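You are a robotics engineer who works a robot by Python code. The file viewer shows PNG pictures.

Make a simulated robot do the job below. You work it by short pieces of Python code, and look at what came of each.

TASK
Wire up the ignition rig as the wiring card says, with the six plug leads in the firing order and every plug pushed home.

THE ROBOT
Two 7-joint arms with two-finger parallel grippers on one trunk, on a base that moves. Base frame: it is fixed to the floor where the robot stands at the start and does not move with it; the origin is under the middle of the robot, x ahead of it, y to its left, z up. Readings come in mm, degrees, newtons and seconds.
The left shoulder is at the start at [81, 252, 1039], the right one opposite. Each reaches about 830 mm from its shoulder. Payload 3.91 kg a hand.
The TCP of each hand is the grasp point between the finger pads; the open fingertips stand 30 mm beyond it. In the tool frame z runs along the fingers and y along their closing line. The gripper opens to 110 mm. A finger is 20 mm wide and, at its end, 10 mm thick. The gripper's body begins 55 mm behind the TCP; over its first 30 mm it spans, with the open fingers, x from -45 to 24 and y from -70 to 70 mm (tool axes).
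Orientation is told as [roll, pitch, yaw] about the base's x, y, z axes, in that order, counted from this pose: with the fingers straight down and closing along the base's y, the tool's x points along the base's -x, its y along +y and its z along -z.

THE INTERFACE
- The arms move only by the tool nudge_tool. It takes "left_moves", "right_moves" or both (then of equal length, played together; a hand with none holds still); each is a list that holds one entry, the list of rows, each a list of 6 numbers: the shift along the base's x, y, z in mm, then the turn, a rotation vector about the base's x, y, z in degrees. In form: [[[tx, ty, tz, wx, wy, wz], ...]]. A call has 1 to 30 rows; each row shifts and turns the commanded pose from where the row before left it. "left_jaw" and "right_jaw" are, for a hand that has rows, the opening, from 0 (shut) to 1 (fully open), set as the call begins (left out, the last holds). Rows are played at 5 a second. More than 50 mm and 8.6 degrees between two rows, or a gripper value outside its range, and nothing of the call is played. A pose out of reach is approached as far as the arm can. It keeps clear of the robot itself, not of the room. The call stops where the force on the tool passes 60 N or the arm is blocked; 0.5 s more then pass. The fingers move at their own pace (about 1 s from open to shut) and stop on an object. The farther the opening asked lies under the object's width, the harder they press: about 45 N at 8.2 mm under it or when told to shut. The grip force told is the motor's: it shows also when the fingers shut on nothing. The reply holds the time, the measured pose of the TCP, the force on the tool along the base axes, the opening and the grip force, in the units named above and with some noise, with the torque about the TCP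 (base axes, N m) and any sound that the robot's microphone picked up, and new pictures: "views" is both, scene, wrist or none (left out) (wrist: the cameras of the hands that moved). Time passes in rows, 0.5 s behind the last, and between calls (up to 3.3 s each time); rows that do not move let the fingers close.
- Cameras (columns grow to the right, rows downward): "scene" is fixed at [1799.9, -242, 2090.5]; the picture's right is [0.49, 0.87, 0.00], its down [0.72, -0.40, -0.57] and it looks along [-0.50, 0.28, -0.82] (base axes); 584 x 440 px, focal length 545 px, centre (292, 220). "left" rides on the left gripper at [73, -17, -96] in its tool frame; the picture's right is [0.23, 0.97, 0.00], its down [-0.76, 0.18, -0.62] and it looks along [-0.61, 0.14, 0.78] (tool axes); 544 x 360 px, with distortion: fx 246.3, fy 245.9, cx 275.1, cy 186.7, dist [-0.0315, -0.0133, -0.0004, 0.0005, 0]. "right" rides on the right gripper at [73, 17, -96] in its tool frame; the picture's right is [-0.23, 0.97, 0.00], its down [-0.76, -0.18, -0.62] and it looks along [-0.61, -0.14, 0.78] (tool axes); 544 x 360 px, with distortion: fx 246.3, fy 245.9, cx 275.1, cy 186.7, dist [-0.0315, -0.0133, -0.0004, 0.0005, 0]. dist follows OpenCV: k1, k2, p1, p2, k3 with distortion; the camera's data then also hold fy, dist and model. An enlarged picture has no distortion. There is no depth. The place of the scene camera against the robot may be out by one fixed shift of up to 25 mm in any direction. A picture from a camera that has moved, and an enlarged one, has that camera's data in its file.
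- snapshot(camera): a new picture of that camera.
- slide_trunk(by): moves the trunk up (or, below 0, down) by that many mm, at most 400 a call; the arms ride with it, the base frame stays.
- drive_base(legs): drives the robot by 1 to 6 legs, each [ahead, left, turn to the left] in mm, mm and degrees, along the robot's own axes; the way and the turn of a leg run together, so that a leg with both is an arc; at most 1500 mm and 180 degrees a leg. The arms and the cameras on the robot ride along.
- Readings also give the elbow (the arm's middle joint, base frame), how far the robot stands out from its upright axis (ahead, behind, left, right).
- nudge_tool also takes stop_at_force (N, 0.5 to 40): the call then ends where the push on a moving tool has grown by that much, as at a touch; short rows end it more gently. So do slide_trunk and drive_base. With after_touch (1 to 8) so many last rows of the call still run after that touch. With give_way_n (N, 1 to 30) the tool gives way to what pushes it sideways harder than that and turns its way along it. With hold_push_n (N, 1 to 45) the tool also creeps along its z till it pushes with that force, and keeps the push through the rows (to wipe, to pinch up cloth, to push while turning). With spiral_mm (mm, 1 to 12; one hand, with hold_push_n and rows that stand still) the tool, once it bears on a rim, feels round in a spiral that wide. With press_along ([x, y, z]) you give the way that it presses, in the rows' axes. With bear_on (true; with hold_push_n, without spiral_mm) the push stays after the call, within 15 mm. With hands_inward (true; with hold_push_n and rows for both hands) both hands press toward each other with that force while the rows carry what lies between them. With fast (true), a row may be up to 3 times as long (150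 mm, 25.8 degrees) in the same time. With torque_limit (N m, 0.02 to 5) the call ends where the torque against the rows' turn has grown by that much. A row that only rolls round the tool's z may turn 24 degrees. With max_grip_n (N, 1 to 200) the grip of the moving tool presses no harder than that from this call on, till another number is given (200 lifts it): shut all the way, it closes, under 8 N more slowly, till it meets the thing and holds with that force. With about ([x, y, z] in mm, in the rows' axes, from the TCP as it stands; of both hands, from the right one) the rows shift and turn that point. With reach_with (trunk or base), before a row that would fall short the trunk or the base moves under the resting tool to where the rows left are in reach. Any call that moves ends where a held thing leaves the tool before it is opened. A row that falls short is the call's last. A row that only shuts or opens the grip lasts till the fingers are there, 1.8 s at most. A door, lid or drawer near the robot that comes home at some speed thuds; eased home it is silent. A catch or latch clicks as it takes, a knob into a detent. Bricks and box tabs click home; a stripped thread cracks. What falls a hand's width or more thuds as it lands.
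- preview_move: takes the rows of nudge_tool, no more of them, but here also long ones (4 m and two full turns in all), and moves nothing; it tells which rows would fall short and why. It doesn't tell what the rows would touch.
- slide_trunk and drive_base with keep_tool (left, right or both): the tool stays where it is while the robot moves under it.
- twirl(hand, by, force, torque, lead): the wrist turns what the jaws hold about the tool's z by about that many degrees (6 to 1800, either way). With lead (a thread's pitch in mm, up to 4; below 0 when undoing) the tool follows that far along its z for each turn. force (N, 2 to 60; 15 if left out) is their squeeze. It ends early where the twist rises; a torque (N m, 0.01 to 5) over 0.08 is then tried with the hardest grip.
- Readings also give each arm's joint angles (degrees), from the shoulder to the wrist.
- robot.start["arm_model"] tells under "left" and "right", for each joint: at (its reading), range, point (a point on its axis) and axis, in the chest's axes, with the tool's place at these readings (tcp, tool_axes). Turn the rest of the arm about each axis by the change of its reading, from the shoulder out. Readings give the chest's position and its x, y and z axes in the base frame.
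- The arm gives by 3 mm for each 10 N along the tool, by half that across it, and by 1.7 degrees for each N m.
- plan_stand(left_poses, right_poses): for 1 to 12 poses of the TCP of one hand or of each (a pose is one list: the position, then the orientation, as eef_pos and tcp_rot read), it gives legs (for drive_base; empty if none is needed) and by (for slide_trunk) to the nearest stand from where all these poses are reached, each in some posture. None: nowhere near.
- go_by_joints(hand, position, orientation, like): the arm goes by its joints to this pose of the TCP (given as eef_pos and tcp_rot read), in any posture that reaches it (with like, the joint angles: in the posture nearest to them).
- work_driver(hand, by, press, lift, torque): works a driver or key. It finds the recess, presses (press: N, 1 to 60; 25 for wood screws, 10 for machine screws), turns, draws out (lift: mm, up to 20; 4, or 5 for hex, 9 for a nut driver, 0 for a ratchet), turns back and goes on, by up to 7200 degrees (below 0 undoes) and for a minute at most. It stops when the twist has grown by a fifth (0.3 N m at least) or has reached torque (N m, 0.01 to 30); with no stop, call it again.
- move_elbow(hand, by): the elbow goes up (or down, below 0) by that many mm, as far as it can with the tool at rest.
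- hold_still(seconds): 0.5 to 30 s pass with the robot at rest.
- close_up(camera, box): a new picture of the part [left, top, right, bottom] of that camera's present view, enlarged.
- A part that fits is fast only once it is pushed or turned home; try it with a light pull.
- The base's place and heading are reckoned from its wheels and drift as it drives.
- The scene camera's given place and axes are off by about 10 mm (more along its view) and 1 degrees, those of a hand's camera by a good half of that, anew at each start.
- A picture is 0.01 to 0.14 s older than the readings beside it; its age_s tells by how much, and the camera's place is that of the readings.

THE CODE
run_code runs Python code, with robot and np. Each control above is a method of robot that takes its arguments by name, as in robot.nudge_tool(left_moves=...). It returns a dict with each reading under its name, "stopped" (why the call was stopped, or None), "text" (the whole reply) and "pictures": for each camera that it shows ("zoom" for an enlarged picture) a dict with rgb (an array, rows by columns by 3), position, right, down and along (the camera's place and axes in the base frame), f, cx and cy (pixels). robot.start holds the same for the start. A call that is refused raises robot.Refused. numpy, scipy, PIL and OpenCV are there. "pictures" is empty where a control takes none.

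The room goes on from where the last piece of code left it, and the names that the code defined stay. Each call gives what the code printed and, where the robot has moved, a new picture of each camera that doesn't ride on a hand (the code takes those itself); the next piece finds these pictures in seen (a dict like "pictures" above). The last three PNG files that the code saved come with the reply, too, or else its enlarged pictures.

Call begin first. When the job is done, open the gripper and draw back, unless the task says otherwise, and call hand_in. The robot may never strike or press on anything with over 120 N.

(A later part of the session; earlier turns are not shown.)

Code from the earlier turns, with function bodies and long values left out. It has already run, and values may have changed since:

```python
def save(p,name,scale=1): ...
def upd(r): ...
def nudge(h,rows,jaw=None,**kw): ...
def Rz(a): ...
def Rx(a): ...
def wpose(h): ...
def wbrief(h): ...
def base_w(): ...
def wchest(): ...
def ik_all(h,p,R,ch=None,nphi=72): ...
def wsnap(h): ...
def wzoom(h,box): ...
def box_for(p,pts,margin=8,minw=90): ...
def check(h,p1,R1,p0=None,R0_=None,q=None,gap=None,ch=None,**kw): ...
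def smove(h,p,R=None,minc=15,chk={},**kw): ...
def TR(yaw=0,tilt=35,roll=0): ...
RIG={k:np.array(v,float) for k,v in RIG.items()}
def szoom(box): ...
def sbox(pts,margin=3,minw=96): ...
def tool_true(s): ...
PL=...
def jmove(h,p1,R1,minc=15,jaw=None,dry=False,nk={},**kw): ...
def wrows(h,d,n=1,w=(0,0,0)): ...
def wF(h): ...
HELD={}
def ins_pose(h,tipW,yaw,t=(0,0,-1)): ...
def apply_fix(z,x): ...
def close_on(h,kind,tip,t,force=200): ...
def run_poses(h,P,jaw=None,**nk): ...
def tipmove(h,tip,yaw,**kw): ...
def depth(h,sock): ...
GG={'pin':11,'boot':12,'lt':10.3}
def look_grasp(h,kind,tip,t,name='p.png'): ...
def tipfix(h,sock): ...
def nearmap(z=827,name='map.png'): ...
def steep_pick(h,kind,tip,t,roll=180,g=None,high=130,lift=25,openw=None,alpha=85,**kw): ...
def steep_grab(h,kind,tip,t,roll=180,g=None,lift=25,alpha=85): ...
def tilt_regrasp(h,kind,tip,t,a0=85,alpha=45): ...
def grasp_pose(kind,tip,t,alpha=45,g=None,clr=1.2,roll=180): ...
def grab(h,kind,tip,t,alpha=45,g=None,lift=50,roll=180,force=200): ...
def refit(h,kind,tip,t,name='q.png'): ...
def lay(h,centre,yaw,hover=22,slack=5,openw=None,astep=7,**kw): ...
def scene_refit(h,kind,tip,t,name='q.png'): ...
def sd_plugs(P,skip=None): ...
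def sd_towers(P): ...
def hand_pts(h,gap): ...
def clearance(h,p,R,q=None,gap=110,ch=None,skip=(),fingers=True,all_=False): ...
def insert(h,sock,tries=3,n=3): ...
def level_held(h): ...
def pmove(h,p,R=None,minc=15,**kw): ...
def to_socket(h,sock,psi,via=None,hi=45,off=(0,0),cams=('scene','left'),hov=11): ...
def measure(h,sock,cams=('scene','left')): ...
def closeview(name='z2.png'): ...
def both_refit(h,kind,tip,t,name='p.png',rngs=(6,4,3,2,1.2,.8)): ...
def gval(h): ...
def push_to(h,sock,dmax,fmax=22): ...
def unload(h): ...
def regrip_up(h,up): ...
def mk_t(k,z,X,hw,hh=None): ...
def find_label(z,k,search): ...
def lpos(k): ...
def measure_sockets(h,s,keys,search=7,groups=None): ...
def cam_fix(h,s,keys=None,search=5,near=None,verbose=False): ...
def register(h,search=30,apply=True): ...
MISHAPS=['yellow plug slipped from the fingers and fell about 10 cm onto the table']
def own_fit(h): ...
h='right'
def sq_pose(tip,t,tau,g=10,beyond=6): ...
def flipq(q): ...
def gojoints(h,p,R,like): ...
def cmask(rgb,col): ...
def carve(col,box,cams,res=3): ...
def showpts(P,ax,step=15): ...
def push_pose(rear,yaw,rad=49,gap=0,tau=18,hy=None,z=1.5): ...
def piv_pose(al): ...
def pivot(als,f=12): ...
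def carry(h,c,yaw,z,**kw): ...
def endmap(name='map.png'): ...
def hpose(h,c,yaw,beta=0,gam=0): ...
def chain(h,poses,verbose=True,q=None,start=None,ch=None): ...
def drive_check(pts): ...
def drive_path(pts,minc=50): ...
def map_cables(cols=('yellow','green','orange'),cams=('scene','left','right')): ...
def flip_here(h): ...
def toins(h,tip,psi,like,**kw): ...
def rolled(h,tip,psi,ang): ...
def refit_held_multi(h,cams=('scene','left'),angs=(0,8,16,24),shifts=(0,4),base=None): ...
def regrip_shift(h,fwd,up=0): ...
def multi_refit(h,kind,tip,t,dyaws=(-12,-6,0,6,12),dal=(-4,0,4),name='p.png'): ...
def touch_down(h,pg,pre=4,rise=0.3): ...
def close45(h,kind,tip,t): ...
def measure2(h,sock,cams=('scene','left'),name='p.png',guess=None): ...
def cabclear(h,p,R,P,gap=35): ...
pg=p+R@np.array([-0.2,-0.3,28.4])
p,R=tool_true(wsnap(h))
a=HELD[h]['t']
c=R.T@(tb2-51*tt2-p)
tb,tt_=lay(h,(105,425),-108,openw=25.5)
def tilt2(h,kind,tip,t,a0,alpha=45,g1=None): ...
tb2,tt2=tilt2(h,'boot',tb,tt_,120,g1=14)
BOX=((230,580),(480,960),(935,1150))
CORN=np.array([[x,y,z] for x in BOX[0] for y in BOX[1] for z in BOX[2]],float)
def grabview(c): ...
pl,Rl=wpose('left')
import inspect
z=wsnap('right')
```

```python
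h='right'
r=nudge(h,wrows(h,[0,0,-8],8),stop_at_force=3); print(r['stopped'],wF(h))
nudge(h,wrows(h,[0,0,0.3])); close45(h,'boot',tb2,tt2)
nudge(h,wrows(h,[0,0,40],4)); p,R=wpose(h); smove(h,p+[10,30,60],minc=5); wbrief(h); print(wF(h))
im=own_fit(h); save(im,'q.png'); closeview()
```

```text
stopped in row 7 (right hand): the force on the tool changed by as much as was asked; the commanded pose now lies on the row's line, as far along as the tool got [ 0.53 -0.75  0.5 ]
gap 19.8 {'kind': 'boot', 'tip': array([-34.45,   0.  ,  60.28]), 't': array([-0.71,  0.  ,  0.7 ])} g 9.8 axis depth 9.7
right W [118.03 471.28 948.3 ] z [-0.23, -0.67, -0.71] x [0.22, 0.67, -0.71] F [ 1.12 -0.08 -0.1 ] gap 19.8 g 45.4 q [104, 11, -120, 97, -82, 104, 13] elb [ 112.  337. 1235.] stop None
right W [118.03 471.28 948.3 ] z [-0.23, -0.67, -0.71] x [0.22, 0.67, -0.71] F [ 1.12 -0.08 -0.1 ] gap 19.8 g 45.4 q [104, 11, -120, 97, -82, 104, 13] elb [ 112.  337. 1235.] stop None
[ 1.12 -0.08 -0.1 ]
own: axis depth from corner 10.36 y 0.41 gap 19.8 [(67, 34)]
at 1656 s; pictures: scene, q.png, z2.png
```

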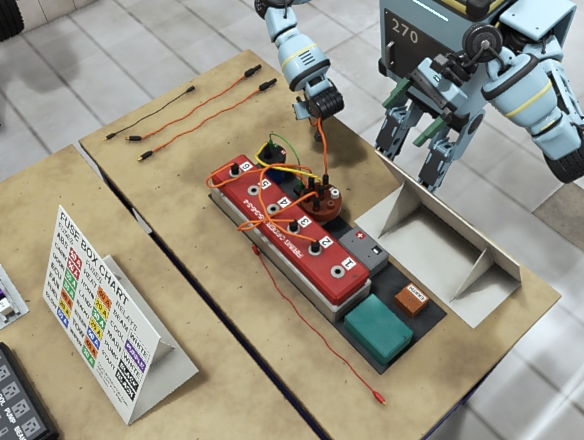

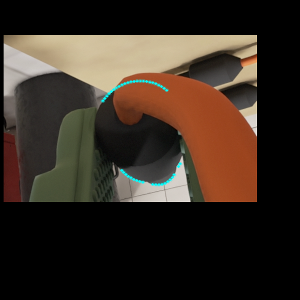

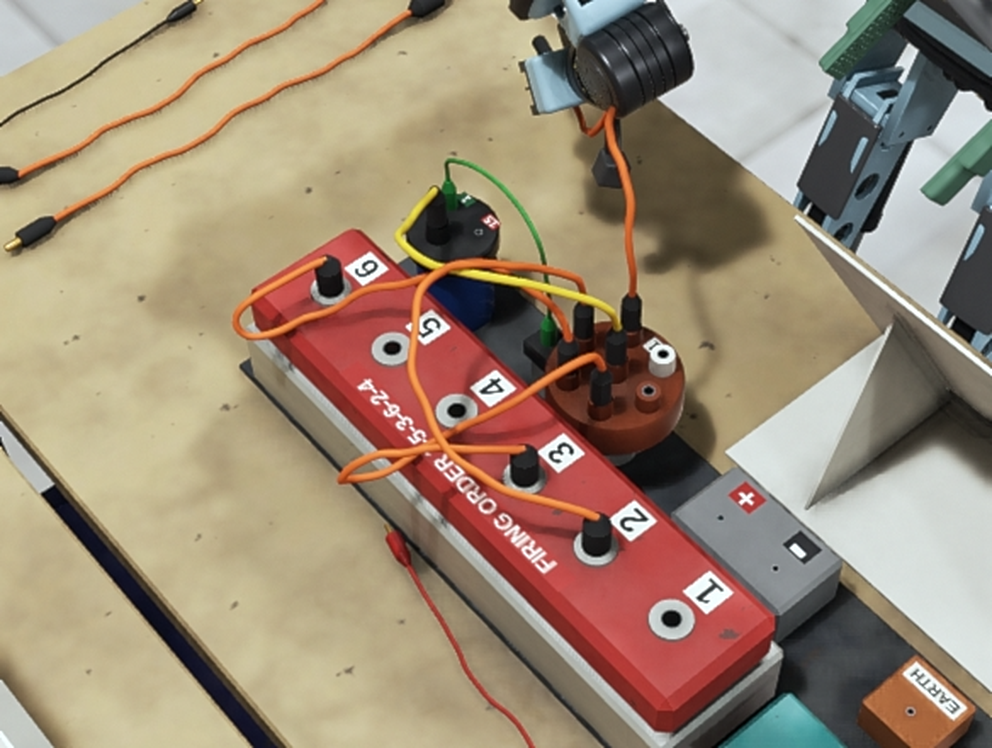

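```python
c=toins(h,[170,540,980],50,[95,35,-100,130,-140,70,60],dry=True)
toins(h,[170,540,980],50,[95,35,-100,130,-140,70,60],step=16,astep=5)
print(wF(h)); im=own_fit(h); save(im,'q.png'); closeview()
```

```text
{'ok': True, 'clear': (77.6, 'coil', [24.0, 70.0, -55.0]), 'other': 216, 'margin': 9, 'jump': 7, 'q1': [96, 54, -96, 135, -131, 48, 45], 'n': 16}
right W [ 161.99  535.32 1012.1 ] z [0.31, 0.28, -0.91] x [0.51, 0.76, 0.41] F [ 2.94  6.68 -9.1 ] gap 19.8 g 45.3 q [105, 40, -104, 126, -115, 62, 38] elb [  51.  182. 1245.] stop stopped in row 19 (right hand): the force on the tool passed its limit at 63 N (the readings are from after the stop); the commanded pose is now the measured one
Traceback (most recent call last):
  File "code237", line 2, in <module>
    toins(h,[170,540,980],50,[95,35,-100,130,-140,70,60],step=16,astep=5)
    ~~~~~^^^^^^^^^^^^^^^^^^^^^^^^^^^^^^^^^^^^^^^^^^^^^^^^^^^^^^^^^^^^^^^^
  File "code196", line 3, in toins
    kw.setdefault('step',20); kw.setdefault('astep',6); return jmove(h,p1,R1,q1=Q[i],**kw)
                                                               ~~~~~^^^^^^^^^^^^^^^^^^^^^^
  File "code43", line 50, in jmove
    if r['stopped']: wbrief(h); raise RuntimeError(r['stopped'])
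                                ^^^^^^^^^^^^^^^^^^^^^^^^^^^^^^^^
RuntimeError: stopped in row 19 (right hand): the force on the tool passed its limit at 63 N (the readings are from after the stop); the commanded pose is now the measured one
at 1661 s; hardest force stop 63 N; pictures: scene
```

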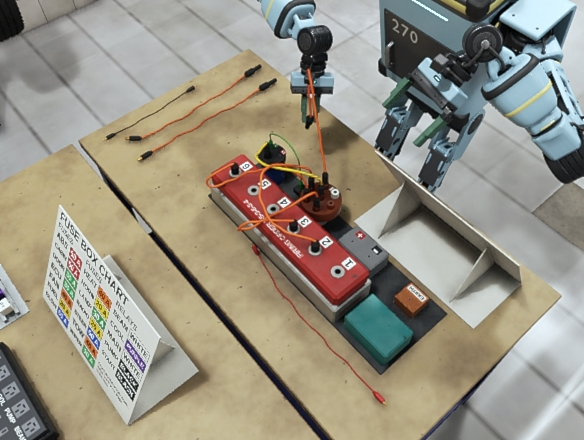

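```python
MISHAPS.append('lead 4 cable hooked over the right hand camera while turning the boot upright: force stop at 63 N')
z=szoom([270,20,370,220]); save(z['rgb'],'a.png')
z=wsnap('right'); save(z['rgb'],'r.png')
z=wsnap('left'); save(z['rgb'],'l.png')
r=robot.hold_still(seconds=.5); upd(r); wbrief(h)
```

```text
right W [ 161.46  536.07 1011.2 ] z [0.32, 0.28, -0.91] x [0.51, 0.76, 0.41] F [ 3.35  5.85 -8.8 ] gap 19.8 g 44.5 q [104, 40, -104, 126, -116, 62, 38] elb [  54.  183. 1245.] stop None
at 1662 s; pictures: scene, a.png, r.png, l.png
```

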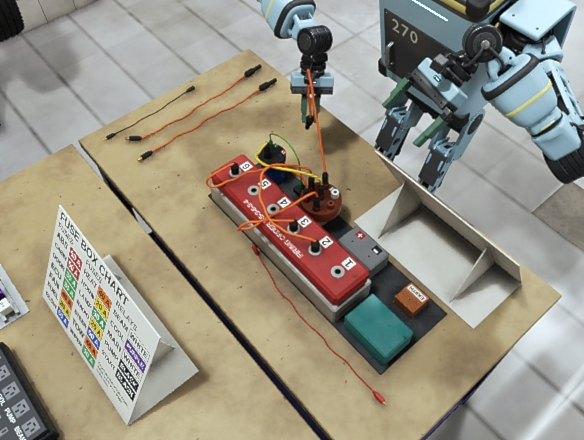

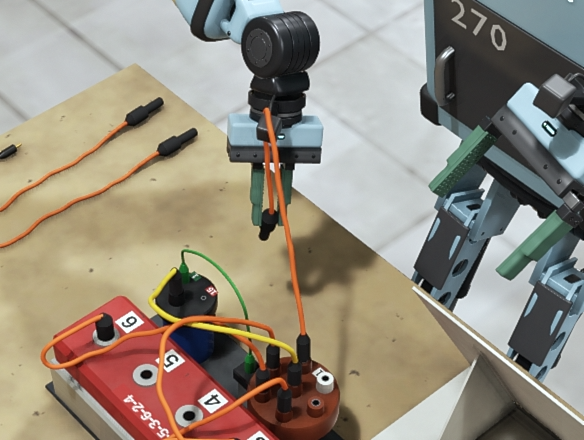

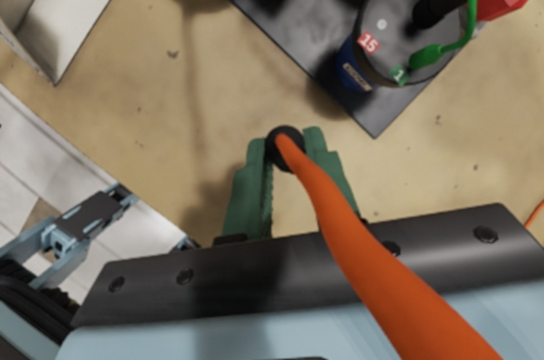

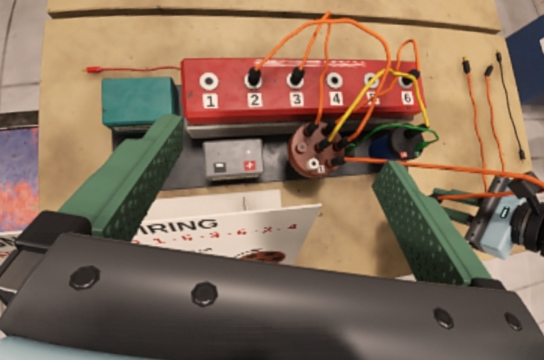

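```python
nudge(h,wrows(h,[5,9,-12],4)+[[0]*6]*2); wbrief(h)
z1=szoom([290,35,345,135]); 
zl=wzoom('left',[400,140,544,270]); 
save(z1['rgb'],'a.png'); save(zl['rgb'],'l.png')
zl2=wzoom('left',[280,115,360,185]); save(zl2['rgb'],'l2.png')
```

```text
right W [ 167.67  543.05 1003.3 ] z [0.33, 0.31, -0.89] x [0.5, 0.74, 0.45] F [ 1.49  1.38 -0.6 ] gap 19.8 g 45.2 q [104, 39, -105, 126, -119, 60, 40] elb [  56.  185. 1237.] stop None
at 1663 s; pictures: scene, a.png, l.png, l2.png
```

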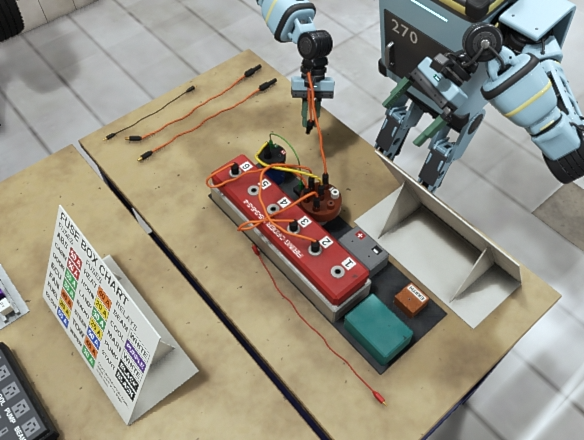

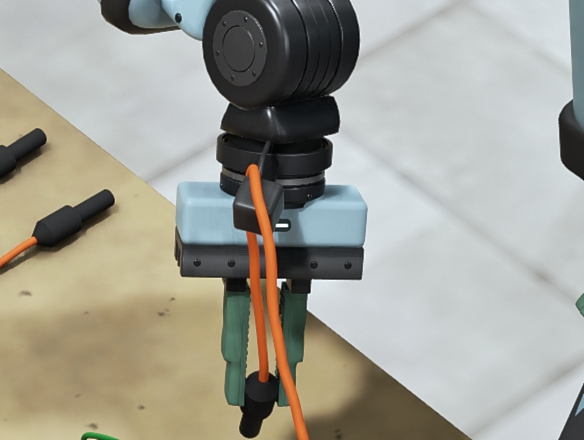

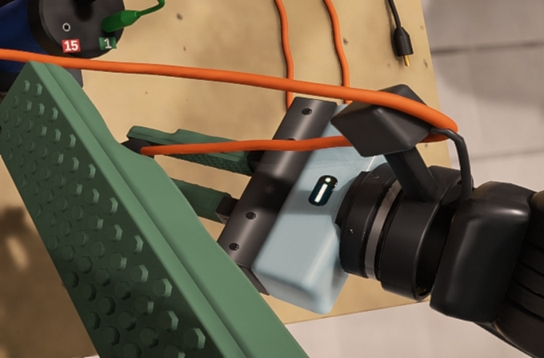

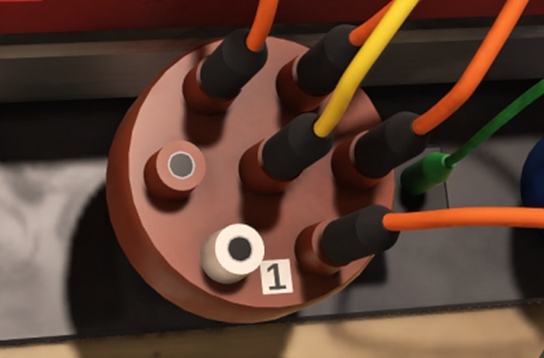

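```python
p,R=wpose(h)
p1=np.array([165,585,1010.]); R1=R@Rz(-60)
print(check(h,p1,R1))
r=smove(h,p1,R1,step=6,astep=4,stop_at_force=5); wbrief(h)
z1=szoom([290,35,365,215]); save(z1['rgb'],'a.png'); save(wsnap('left')['rgb'],'l.png'); save(wsnap('right')['rgb'],'r.png')
```

```text
{'ok': np.True_, 'clear': (80.0, 'coil', [0.0, 20.0, 30.0]), 'margin': 18.7, 'jump': 5, 'q': array([ 104.,   32., -103.,  123., -119.,   62.,  -15.])}
right W [ 163.83  585.1  1010.7 ] z [0.33, 0.31, -0.89] x [-0.44, 0.89, 0.14] F [-0.02  0.32 -0.6 ] gap 19.8 g 45.2 q [112, 29, -113, 123, -117, 54, -10] elb [  83.  237. 1288.] stop None
right W [ 163.83  585.1  1010.7 ] z [0.33, 0.31, -0.89] x [-0.44, 0.89, 0.14] F [-0.02  0.32 -0.6 ] gap 19.8 g 45.2 q [112, 29, -113, 123, -117, 54, -10] elb [  83.  237. 1288.] stop None
at 1667 s; pictures: scene, a.png, l.png, r.png
```

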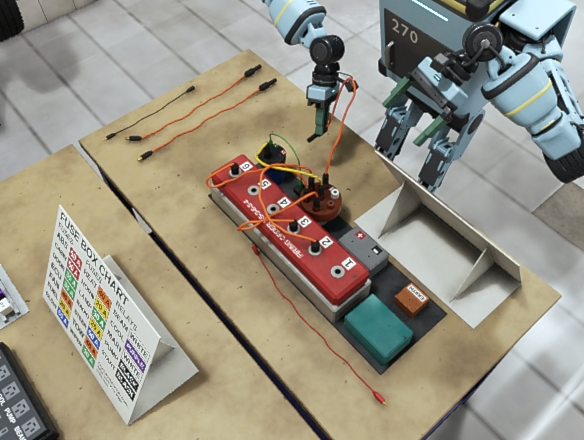

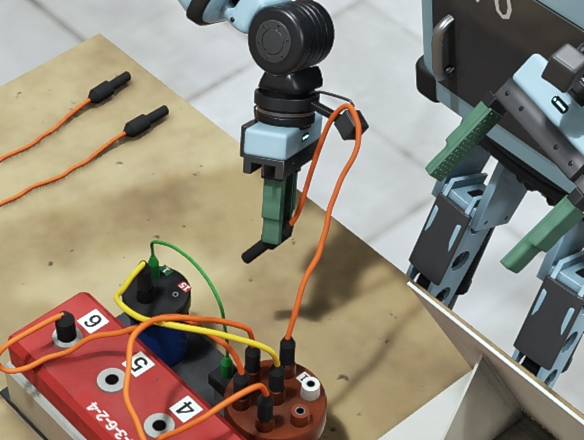

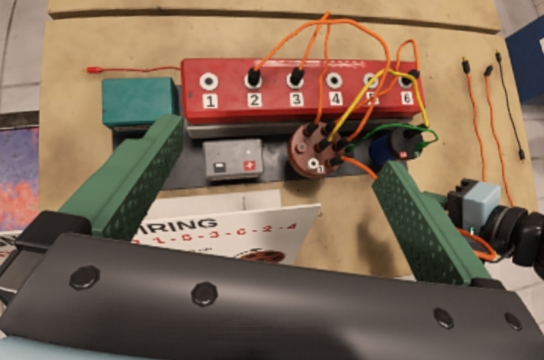

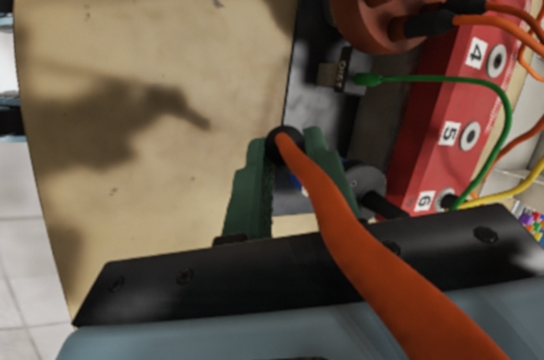

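```python
p,R=wpose(h); R1=R@Rz(-25); print(check(h,p,R1))
r=smove(h,p+[-10,0,0],R1,step=6,astep=4,stop_at_force=4,quiet=True); wbrief(h)
z1=szoom([310,55,375,135]); save(z1['rgb'],'a.png'); save(wzoom('left',[420,170,544,290])['rgb'],'l.png')
```

```text
{'ok': np.True_, 'clear': (100.5, 'coil', [-10.0, 20.0, 30.0]), 'margin': 20.8, 'jump': 5, 'q': array([ 113.,   29., -113.,  123., -117.,   54.,  -35.])}
Traceback (most recent call last):
  File "code241", line 2, in <module>
    r=smove(h,p+[-10,0,0],R1,step=6,astep=4,stop_at_force=4,quiet=True); wbrief(h)
  File "code24", line 65, in smove
    if r['stopped']: raise RuntimeError(r['stopped'])
                     ^^^^^^^^^^^^^^^^^^^^^^^^^^^^^^^^
RuntimeError: stopped in row 5 (right hand): the force on the tool changed by as much as was asked; the commanded pose now lies on the row's line, as far along as the tool got
at 1668 s; pictures: scene
```

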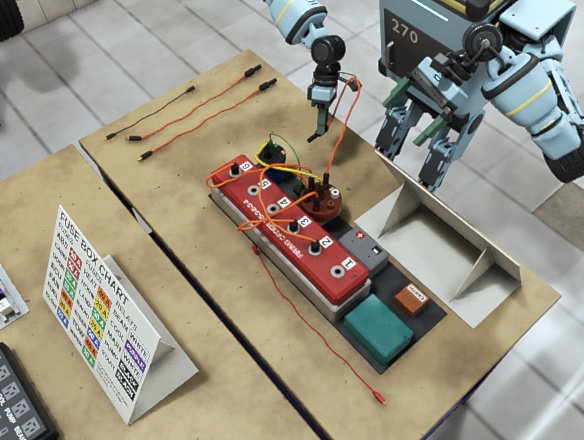

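```python
wbrief(h)
z1=szoom([325,62,375,112]); save(z1['rgb'],'a.png'); save(wsnap('left')['rgb'],'l.png'); save(wsnap('right')['rgb'],'r.png')
```

```text
right W [ 160.1   585.84 1009.  ] z [0.33, 0.3, -0.9] x [-0.57, 0.82, 0.06] F [ 3.01  0.06 -2.4 ] gap 19.8 g 44.9 q [114, 28, -114, 123, -117, 54, -19] elb [  85.  244. 1292.] stop stopped in row 5 (right hand): the force on the tool changed by as much as was asked; the commanded pose now lies on the row's line, as far along as the tool got
at 1668 s; pictures: a.png, l.png, r.png
```

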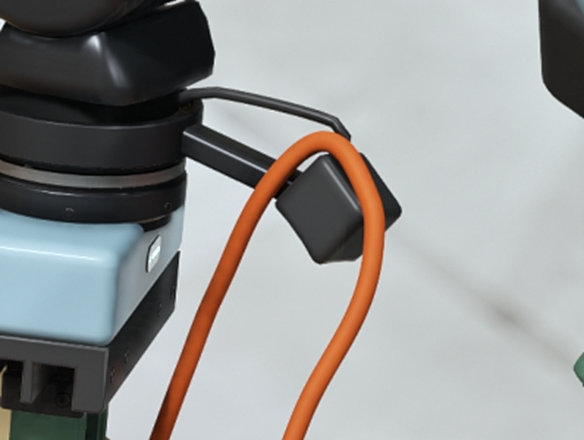

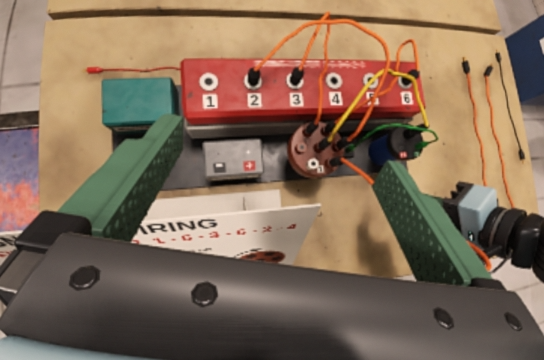

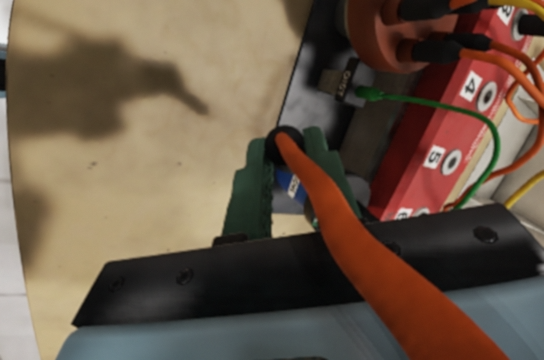

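```python
p,R=wpose(h); R1=R@Rx(35); p1=np.array([140,580,975.]); print(check(h,p1,R1))
try: r=smove(h,p1,R1,step=6,astep=4,stop_at_force=6,quiet=True)
except RuntimeError as e: print(e)
wbrief(h)
z1=szoom([300,55,390,215]); save(z1['rgb'],'a.png'); save(wsnap('right')['rgb'],'r.png')
```

```text
{'ok': np.True_, 'clear': (101.0, 'coil', [-10.0, 20.0, 30.0]), 'margin': 23.1, 'jump': 8, 'q': array([ 109.,   17., -112.,  102.,  -78.,   73.,  -45.])}
right W [139.65 580.11 974.5 ] z [-0.16, -0.03, -0.99] x [-0.57, 0.82, 0.06] F [ 0.34 -0.29 -0.5 ] gap 19.8 g 44.8 q [111, 16, -114, 102, -77, 70, -45] elb [ 104.  305. 1278.] stop None
at 1670 s; pictures: scene, a.png, r.png
```

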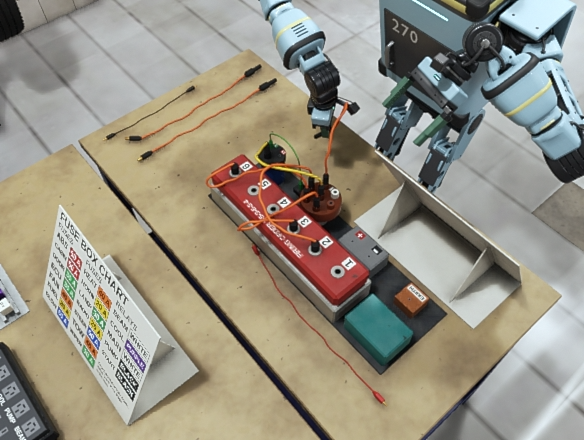

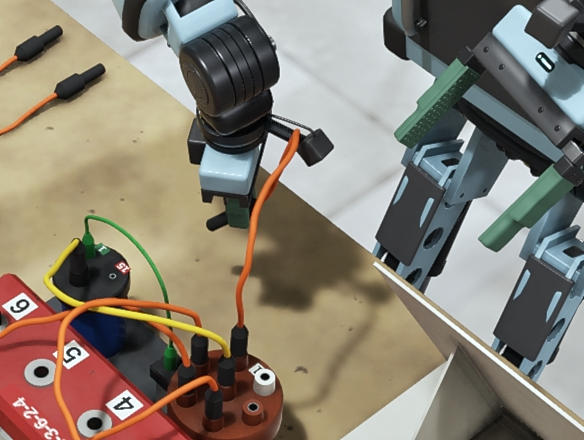

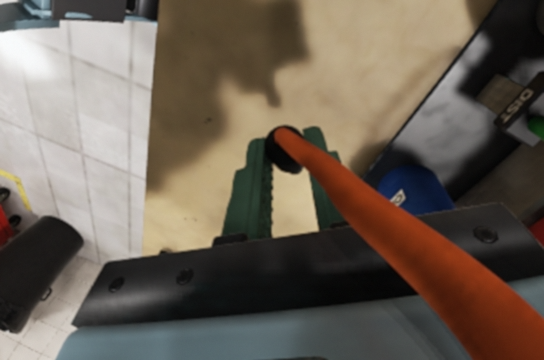

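```python
p,R=wpose(h); p1=np.array([110,480,965.]); print(check(h,p1,R))
try: r=smove(h,p1,R,step=8,astep=4,stop_at_force=3,quiet=True)
except RuntimeError as e: print(e)
wbrief(h)
z1=szoom([270,45,390,215]); save(z1['rgb'],'a.png'); save(wsnap('right')['rgb'],'r.png'); save(wsnap('left')['rgb'],'l.png')
```

```text
{'ok': np.True_, 'clear': (96.5, 'plugs', [-24.0, 70.0, -55.0]), 'margin': 23.1, 'jump': 4, 'q': array([ 117.,   31., -124.,  117.,  -80.,   65.,  -47.])}
right W [109.38 479.47 964.2 ] z [-0.16, -0.03, -0.99] x [-0.57, 0.82, 0.06] F [ 0.17 -0.56  0.3 ] gap 19.8 g 45.2 q [114, 33, -120, 117, -82, 68, -47] elb [  72.  219. 1289.] stop None
at 1675 s; pictures: scene, a.png, r.png, l.png
```

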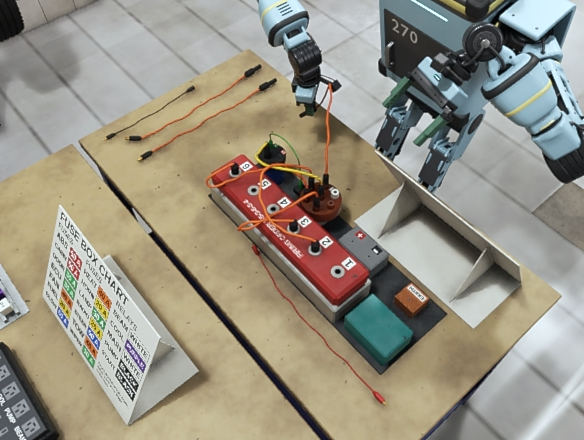

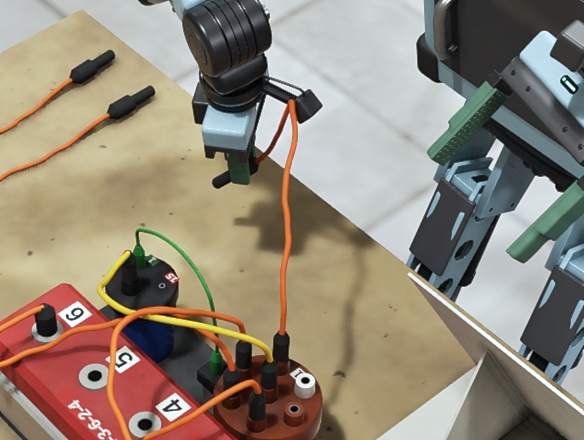

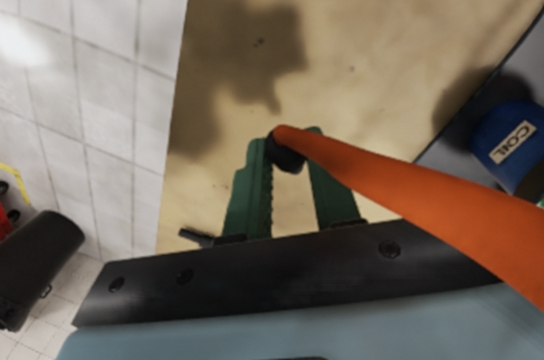

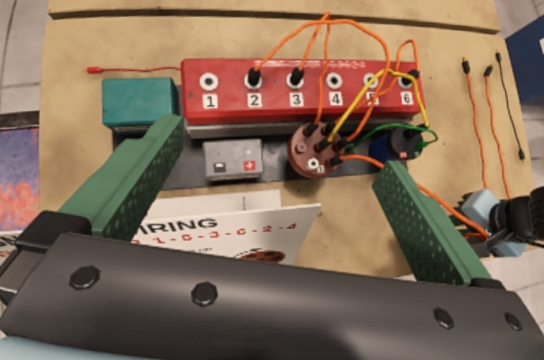

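```python
p,R=wpose(h); p1=np.array([115,350,975.]); print(check(h,p1,R))
try: r=smove(h,p1,R,step=8,astep=4,stop_at_force=2.5,quiet=True)
except RuntimeError as e: print(e)
wbrief(h)
z1=szoom([250,25,390,215]); save(z1['rgb'],'a.png'); save(wsnap('right')['rgb'],'r.png')
```

```text
{'ok': np.True_, 'clear': (105.4, 'plugs', [-24.0, 70.0, -55.0]), 'margin': 7.0, 'jump': 4, 'q': array([ 130.,   48., -140.,  120.,  -79.,   63.,  -66.])}
right W [115.99 349.83 975.7 ] z [-0.16, -0.03, -0.99] x [-0.57, 0.82, 0.06] F [ 0.99 -0.15 -0.4 ] gap 19.8 g 45.0 q [118, 55, -124, 120, -85, 73, -65] elb [ -10.  117. 1285.] stop None
at 1681 s; pictures: scene, a.png, r.png
```

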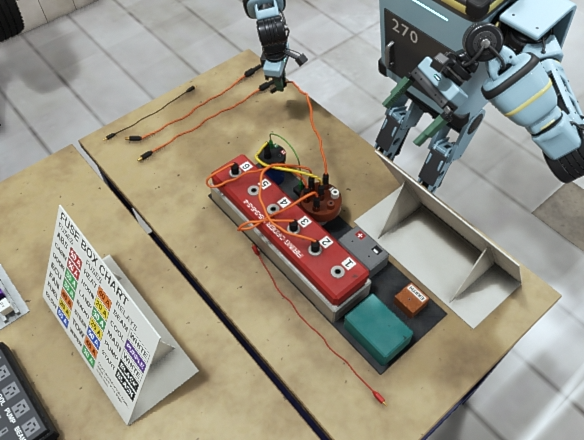

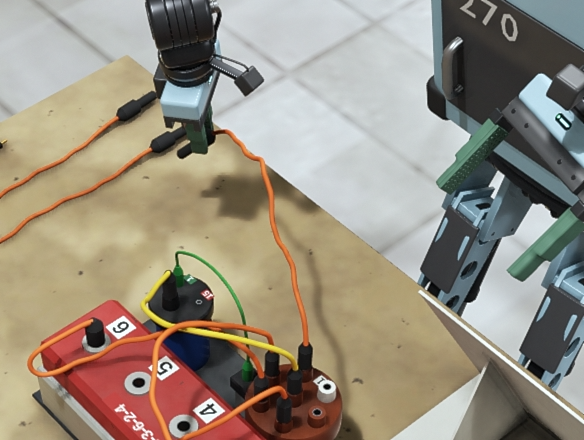

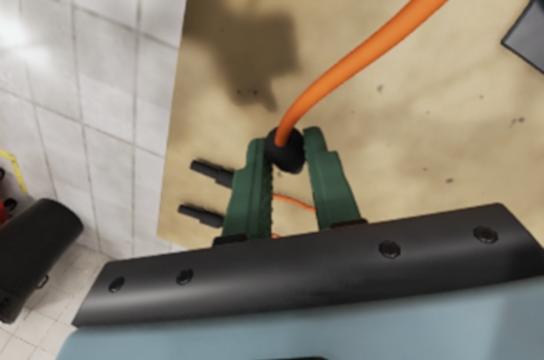

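```python
print(toins(h,[150,430,960],65,[105,40,-104,126,-125,62,38],dry=True))
toins(h,[150,430,960],65,[105,40,-104,126,-125,62,38],step=12,astep=4,nk=dict(stop_at_force=6))
robot.hold_still(seconds=.5)
nt,ntt=refit_held_multi(h,cams=('scene',),angs=(-8,0,8,16),shifts=(-3,0,3)); print(nt,ntt,HELD[h])
z1=szoom([250,25,390,215]); save(z1['rgb'],'a.png')
```

```text
{'ok': True, 'clear': (127.5, 'table', [-10.0, 20.0, 30.0]), 'other': 399, 'margin': 14, 'jump': 13, 'q1': [93, 76, -96, 130, -90, 36, -17], 'n': 13}
{'ok': True, 'clear': (127.5, 'table', [-10.0, 20.0, 30.0]), 'other': 399, 'margin': 14, 'jump': 13, 'q1': [93, 76, -96, 130, -90, 36, -17], 'n': 13}
right W [ 141.95  411.22 1027.  ] z [0.3, 0.65, -0.7] x [0.3, 0.63, 0.72] F [-0.27 -0.24 -0.4 ] gap 19.8 g 44.6 q [109, 75, -114, 130, -87, 31, -18] elb [-106.   59. 1240.] stop None
-8 -3 [-35.92  -0.49  61.76] [-0.71 -0.    0.7 ] [(116, 102), (70, 49)]
-8 0 [-35.94  -0.48  61.76] [-0.71 -0.    0.7 ] [(116, 103), (70, 54)]
-8 3 [-22.2    2.91  67.94] [-0.54  0.05  0.84] [(132, 81), (72, 21)]
0 -3 [-35.95  -0.48  61.78] [-0.71 -0.    0.7 ] [(116, 103), (70, 53)]
0 0 [-35.98  -0.51  61.75] [-0.71 -0.    0.7 ] [(116, 104), (70, 50)]
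0 3 [-35.99  -0.5   61.79] [-0.71 -0.    0.7 ] [(116, 104), (70, 54)]
8 -3 [-41.14  -2.01  57.97] [-0.78 -0.02  0.62] [(108, 79), (82, 23)]
8 0 [-35.96  -0.47  61.77] [-0.71 -0.    0.7 ] [(116, 102), (70, 53)]
8 3 [-35.95  -0.49  61.75] [-0.71 -0.    0.7 ] [(116, 99), (71, 55)]
16 -3 [-46.62  -3.77  51.98] [-0.86 -0.05  0.5 ] [(100, 59), (86, 20)]
16 0 [-43.99  -2.95  55.25] [-0.82 -0.04  0.56] [(105, 78), (90, 22)]
16 3 [-38.99  -1.95  55.85] [-0.82 -0.04  0.57] [(105, 89), (100, 14)]
[-35.99  -0.5   61.79] [-0.71 -0.    0.7 ] {'kind': 'boot', 'tip': array([-34.45,   0.  ,  60.28]), 't': array([-0.71,  0.  ,  0.7 ])}
at 1686 s; pictures: scene, p.png, a.png
```

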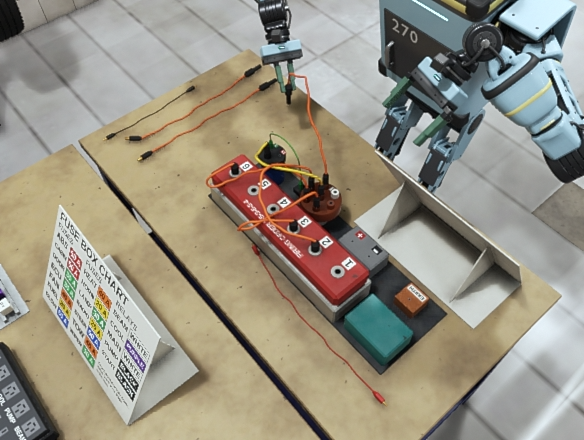

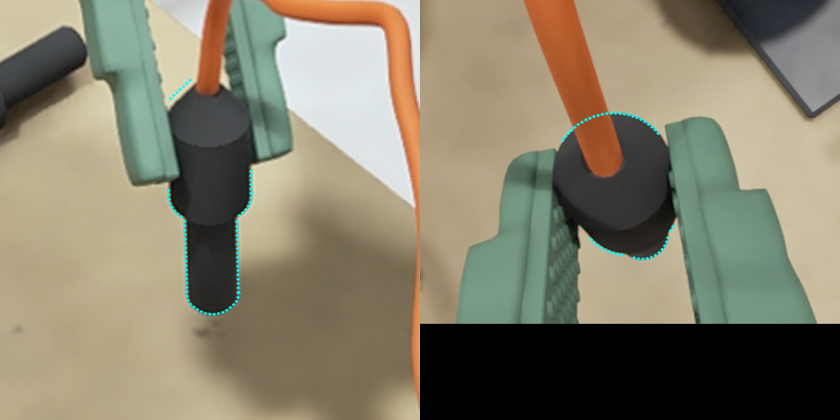

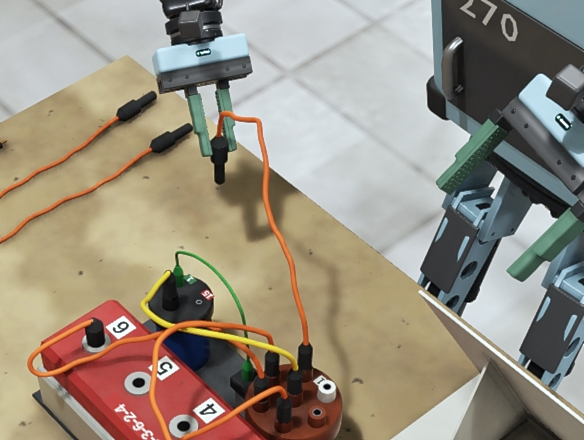

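```python
HELD[h]['tip'],HELD[h]['t']=nt,ntt; level_held(h); print(HELD[h],gval(h), wchest(), base_w())
for psi in (20,30,40,50,60,70,80):
    out=[]
    for dz in (-36,20,130):
        p1,R1=ins_pose(h,RIG['w4']+[0,0,dz],psi); Q,E,m=ik_all(h,p1,R1,nphi=60)
        if len(Q): 
            i=np.argmax(m); out.append((round(float(m[i])),np.round(Q[i]).astype(int).tolist()))
        else: out.append(None)
    p1,R1=ins_pose(h,RIG['w4']+[0,0,-36],psi)
    print(psi,out,clearance(h,p1,R1,gap=28,skip=('engine',)))
```

```text
{'kind': 'boot', 'tip': array([-35.99,  -0.47,  61.79]), 't': array([-0.71, -0.  ,  0.7 ])} 11.935824642470742 (array([-237.68,  627.28, 1245.  ]), array([[ 0.98,  0.  ,  0.21],
       [-0.  ,  1.  , -0.  ],
       [-0.21,  0.  ,  0.98]])) [-240.19  628.34   -0.19]
20 [(26, [89, 3, -93, 64, 43, -51, -122]), (28, [95, 5, -91, 68, 48, -55, -124]), (28, [108, 5, -92, 69, 62, -59, -127])] (4.8, 'towers', [-10.0, -14.0, 30.0])
30 [(29, [87, 6, -88, 64, 48, -46, -138]), (30, [96, 7, -93, 68, 56, -48, -136]), (31, [106, 8, -89, 69, 67, -55, -141])] (4.8, 'towers', [-10.0, -14.0, 30.0])
40 [(31, [88, 8, -89, 62, -118, 40, 24]), (32, [94, 9, -88, 66, -115, 44, 25]), (33, [107, 10, -91, 67, -102, 49, 23])] (4.8, 'towers', [-10.0, -14.0, 30.0])
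50 [(31, [89, 8, -90, 58, -100, 36, 1]), (33, [94, 10, -89, 62, -99, 41, 4]), (33, [108, 10, -92, 63, -87, 46, 4])] (4.8, 'towers', [-10.0, -14.0, 30.0])
60 [(29, [90, 6, -91, 50, -80, 38, -25]), (31, [95, 8, -90, 55, -81, 42, -20]), (32, [108, 9, -93, 56, -72, 48, -18])] (4.8, 'towers', [-10.0, -14.0, 30.0])
70 [(25, [90, 2, -90, 38, 117, -45, 130]), (28, [95, 5, -90, 44, 115, -48, 137]), (29, [105, 6, -87, 46, 115, -56, 143])] (4.8, 'towers', [-10.0, -14.0, 30.0])
80 [None, (19, [95, -4, -88, 24, 126, -60, 114]), (21, [106, -2, -92, 27, 131, -66, 122])] (4.8, 'towers', [-10.0, -14.0, 30.0])
at 1686 s; pictures: none, as the robot has not moved
```

```python
psi=65
for v in ([190,500,1070],[240,560,1140],[330,620,1150],[421,691,1110]):
    tipmove(h,v,psi,step=20,minc=8,stop_at_force=8) if False else tipmove(h,v,psi,step=16,minc=8)
closeview(); save(wsnap('right')['rgb'],'r.png'); save(wsnap('left')['rgb'],'l.png')
```

```text
right W [ 180.51  483.65 1136.5 ] z [0.3, 0.64, -0.71] x [0.29, 0.64, 0.71] F [0.97 0.17 0.4 ] gap 19.8 g 44.5 q [123, 60, -108, 126, -80, 39, -2] elb [ -36.   99. 1299.] stop None
right W [ 233.96  544.02 1211.9 ] z [0.3, 0.64, -0.71] x [0.3, 0.64, 0.71] F [-0.39 -0.31 -0.8 ] gap 19.8 g 45.3 q [126, 45, -101, 111, -72, 45, -1] elb [  19.  159. 1337.] stop None
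right W [ 322.26  602.24 1216.8 ] z [0.3, 0.64, -0.7] x [0.3, 0.64, 0.71] F [ 0.24 -0.27 -0.7 ] gap 19.8 g 44.7 q [120, 29, -98, 87, -66, 47, -11] elb [  72.  239. 1332.] stop None
right W [ 413.74  674.18 1180.9 ] z [0.3, 0.65, -0.7] x [0.31, 0.63, 0.71] F [-0.49 -0.29 -0.4 ] gap 19.8 g 45.0 q [111, 7, -93, 50, -62, 52, -28] elb [ 112.  364. 1287.] stop None
at 1694 s; pictures: scene, z2.png, r.png, l.png
```

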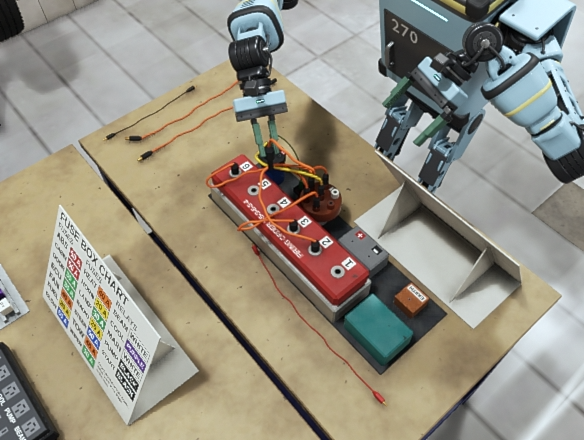

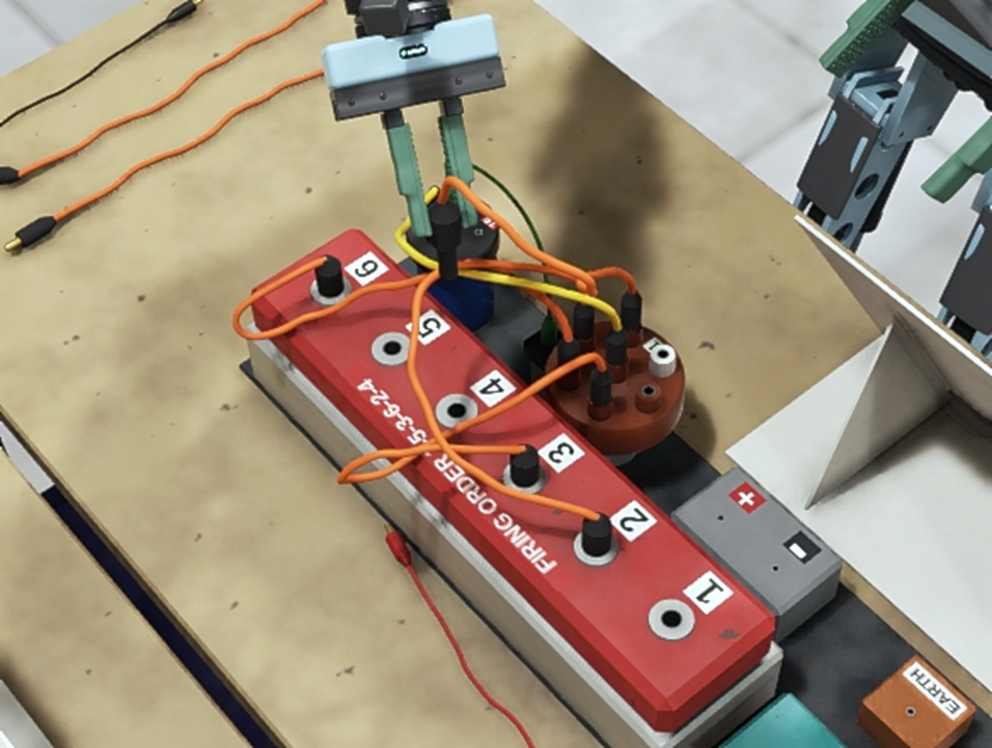

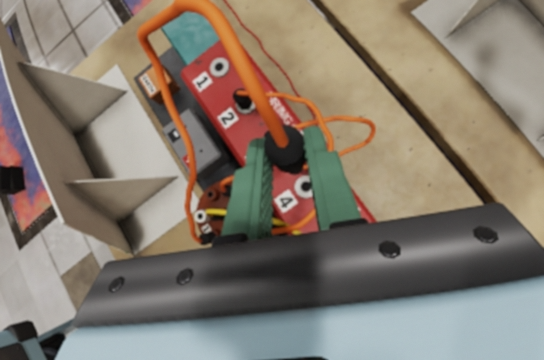

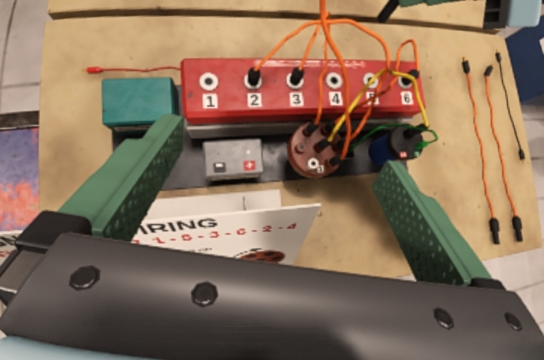

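```python
for v in ([430,697,1040],[436,701,995]):
    try: tipmove(h,v,psi,step=8,minc=8,stop_at_force=5)
    except RuntimeError as e: print(e); break
closeview(); save(wsnap('right')['rgb'],'r.png'); save(wzoom('left',[260,0,460,150])['rgb'],'l.png')
```

```text
right W [ 423.01  680.6  1107.7 ] z [0.3, 0.64, -0.7] x [0.29, 0.64, 0.71] F [-0.39 -0.31 -0.4 ] gap 19.8 g 44.8 q [104, 4, -93, 46, -64, 48, -33] elb [ 117.  378. 1247.] stop None
right W [ 428.89  683.02 1065.  ] z [0.31, 0.64, -0.7] x [0.3, 0.64, 0.71] F [ 0.65 -0.27  0.2 ] gap 19.8 g 45.2 q [99, 2, -93, 41, -64, 46, -37] elb [ 114.  393. 1222.] stop None
at 1700 s; pictures: scene, z2.png, r.png, l.png
```

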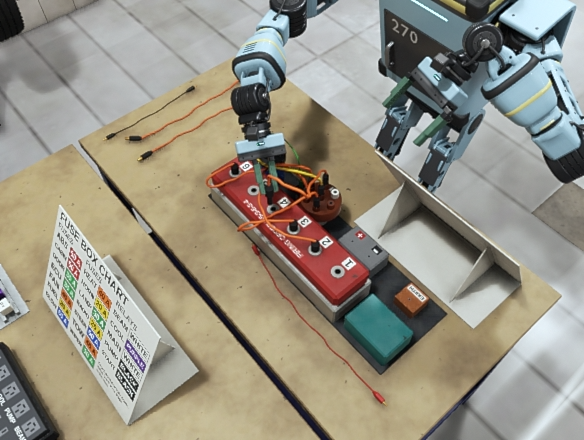

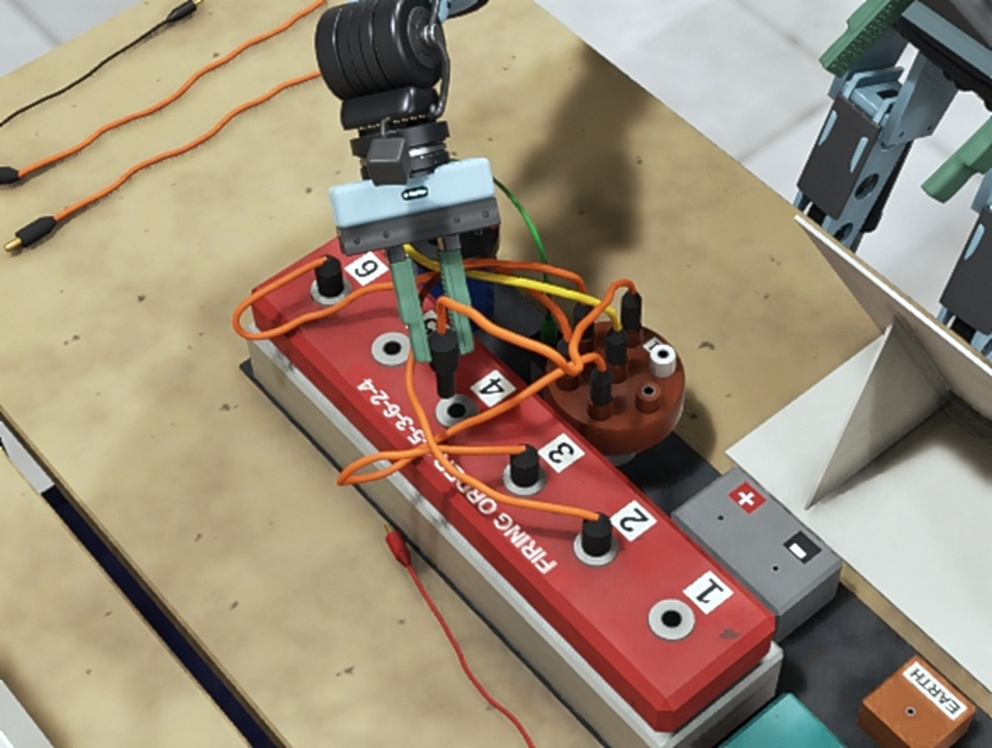

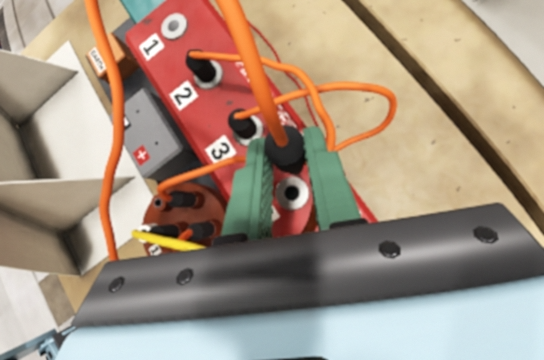

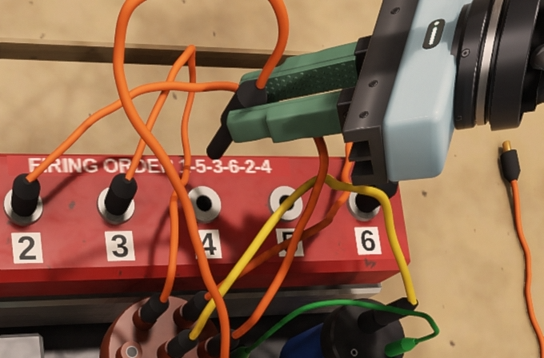

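```python
tipmove(h,RIG['w4']+[20,8,14],psi,step=8,minc=5,stop_at_force=5); robot.hold_still(seconds=.5)
tp,tt=measure2(h,'w4'); save(wsnap('right')['rgb'],'r.png')
```

```text
right W [ 434.5   683.55 1032.3 ] z [0.3, 0.64, -0.7] x [0.29, 0.64, 0.71] F [-0.29  0.07  0.1 ] gap 19.8 g 44.9 q [96, 0, -92, 35, -63, 46, -43] elb [ 113.  408. 1201.] stop None
offset [19.96  9.47 13.86] tilt [ 0.08 -0.63] [(96, 85), (94, 94)] vs held [1.24 1.62 0.96]
at 1703 s; pictures: scene, p.png, r.png
```

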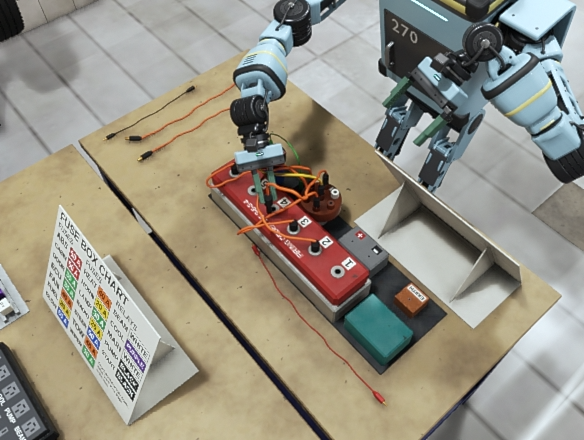

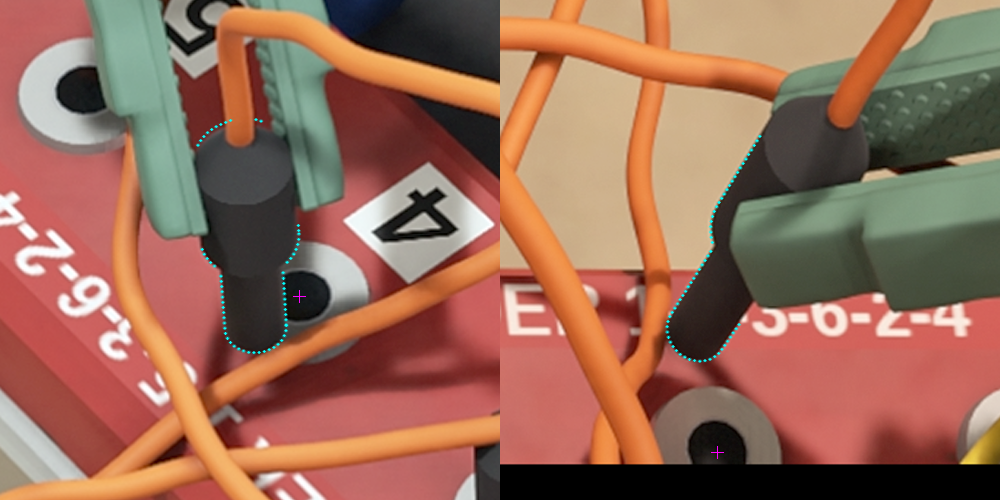

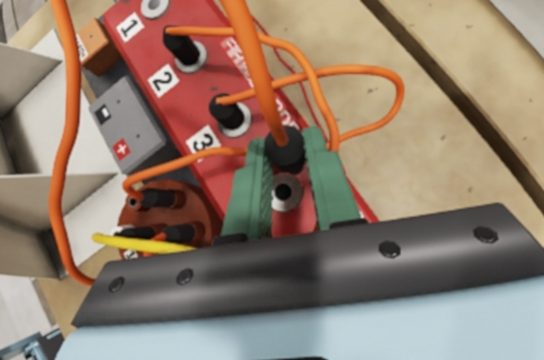

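```python
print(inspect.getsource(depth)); 
p0,_=wpose(h); d=RIG['w4']+[0,0,5]-tp
nudge(h,wrows(h,d,5)+[[0]*6]*3); p1,_=wpose(h); e=(p1-p0)-d; print('move err',e)
if np.abs(e[:2]).max()>0.6: nudge(h,wrows(h,[-e[0],-e[1],0],1)+[[0]*6]*2); print(wpose(h)[0]-p0-d)
r=nudge(h,wrows(h,[0,0,-17],17),stop_at_force=5); print('depth',depth(h,'w4'),wF(h),r['stopped'])
save(szoom([255,170,300,225])['rgb'],'a.png')
```

```text
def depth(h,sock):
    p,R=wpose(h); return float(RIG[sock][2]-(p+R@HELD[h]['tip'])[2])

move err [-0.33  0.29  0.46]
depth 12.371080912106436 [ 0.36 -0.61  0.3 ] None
at 1708 s; pictures: scene, a.png
```

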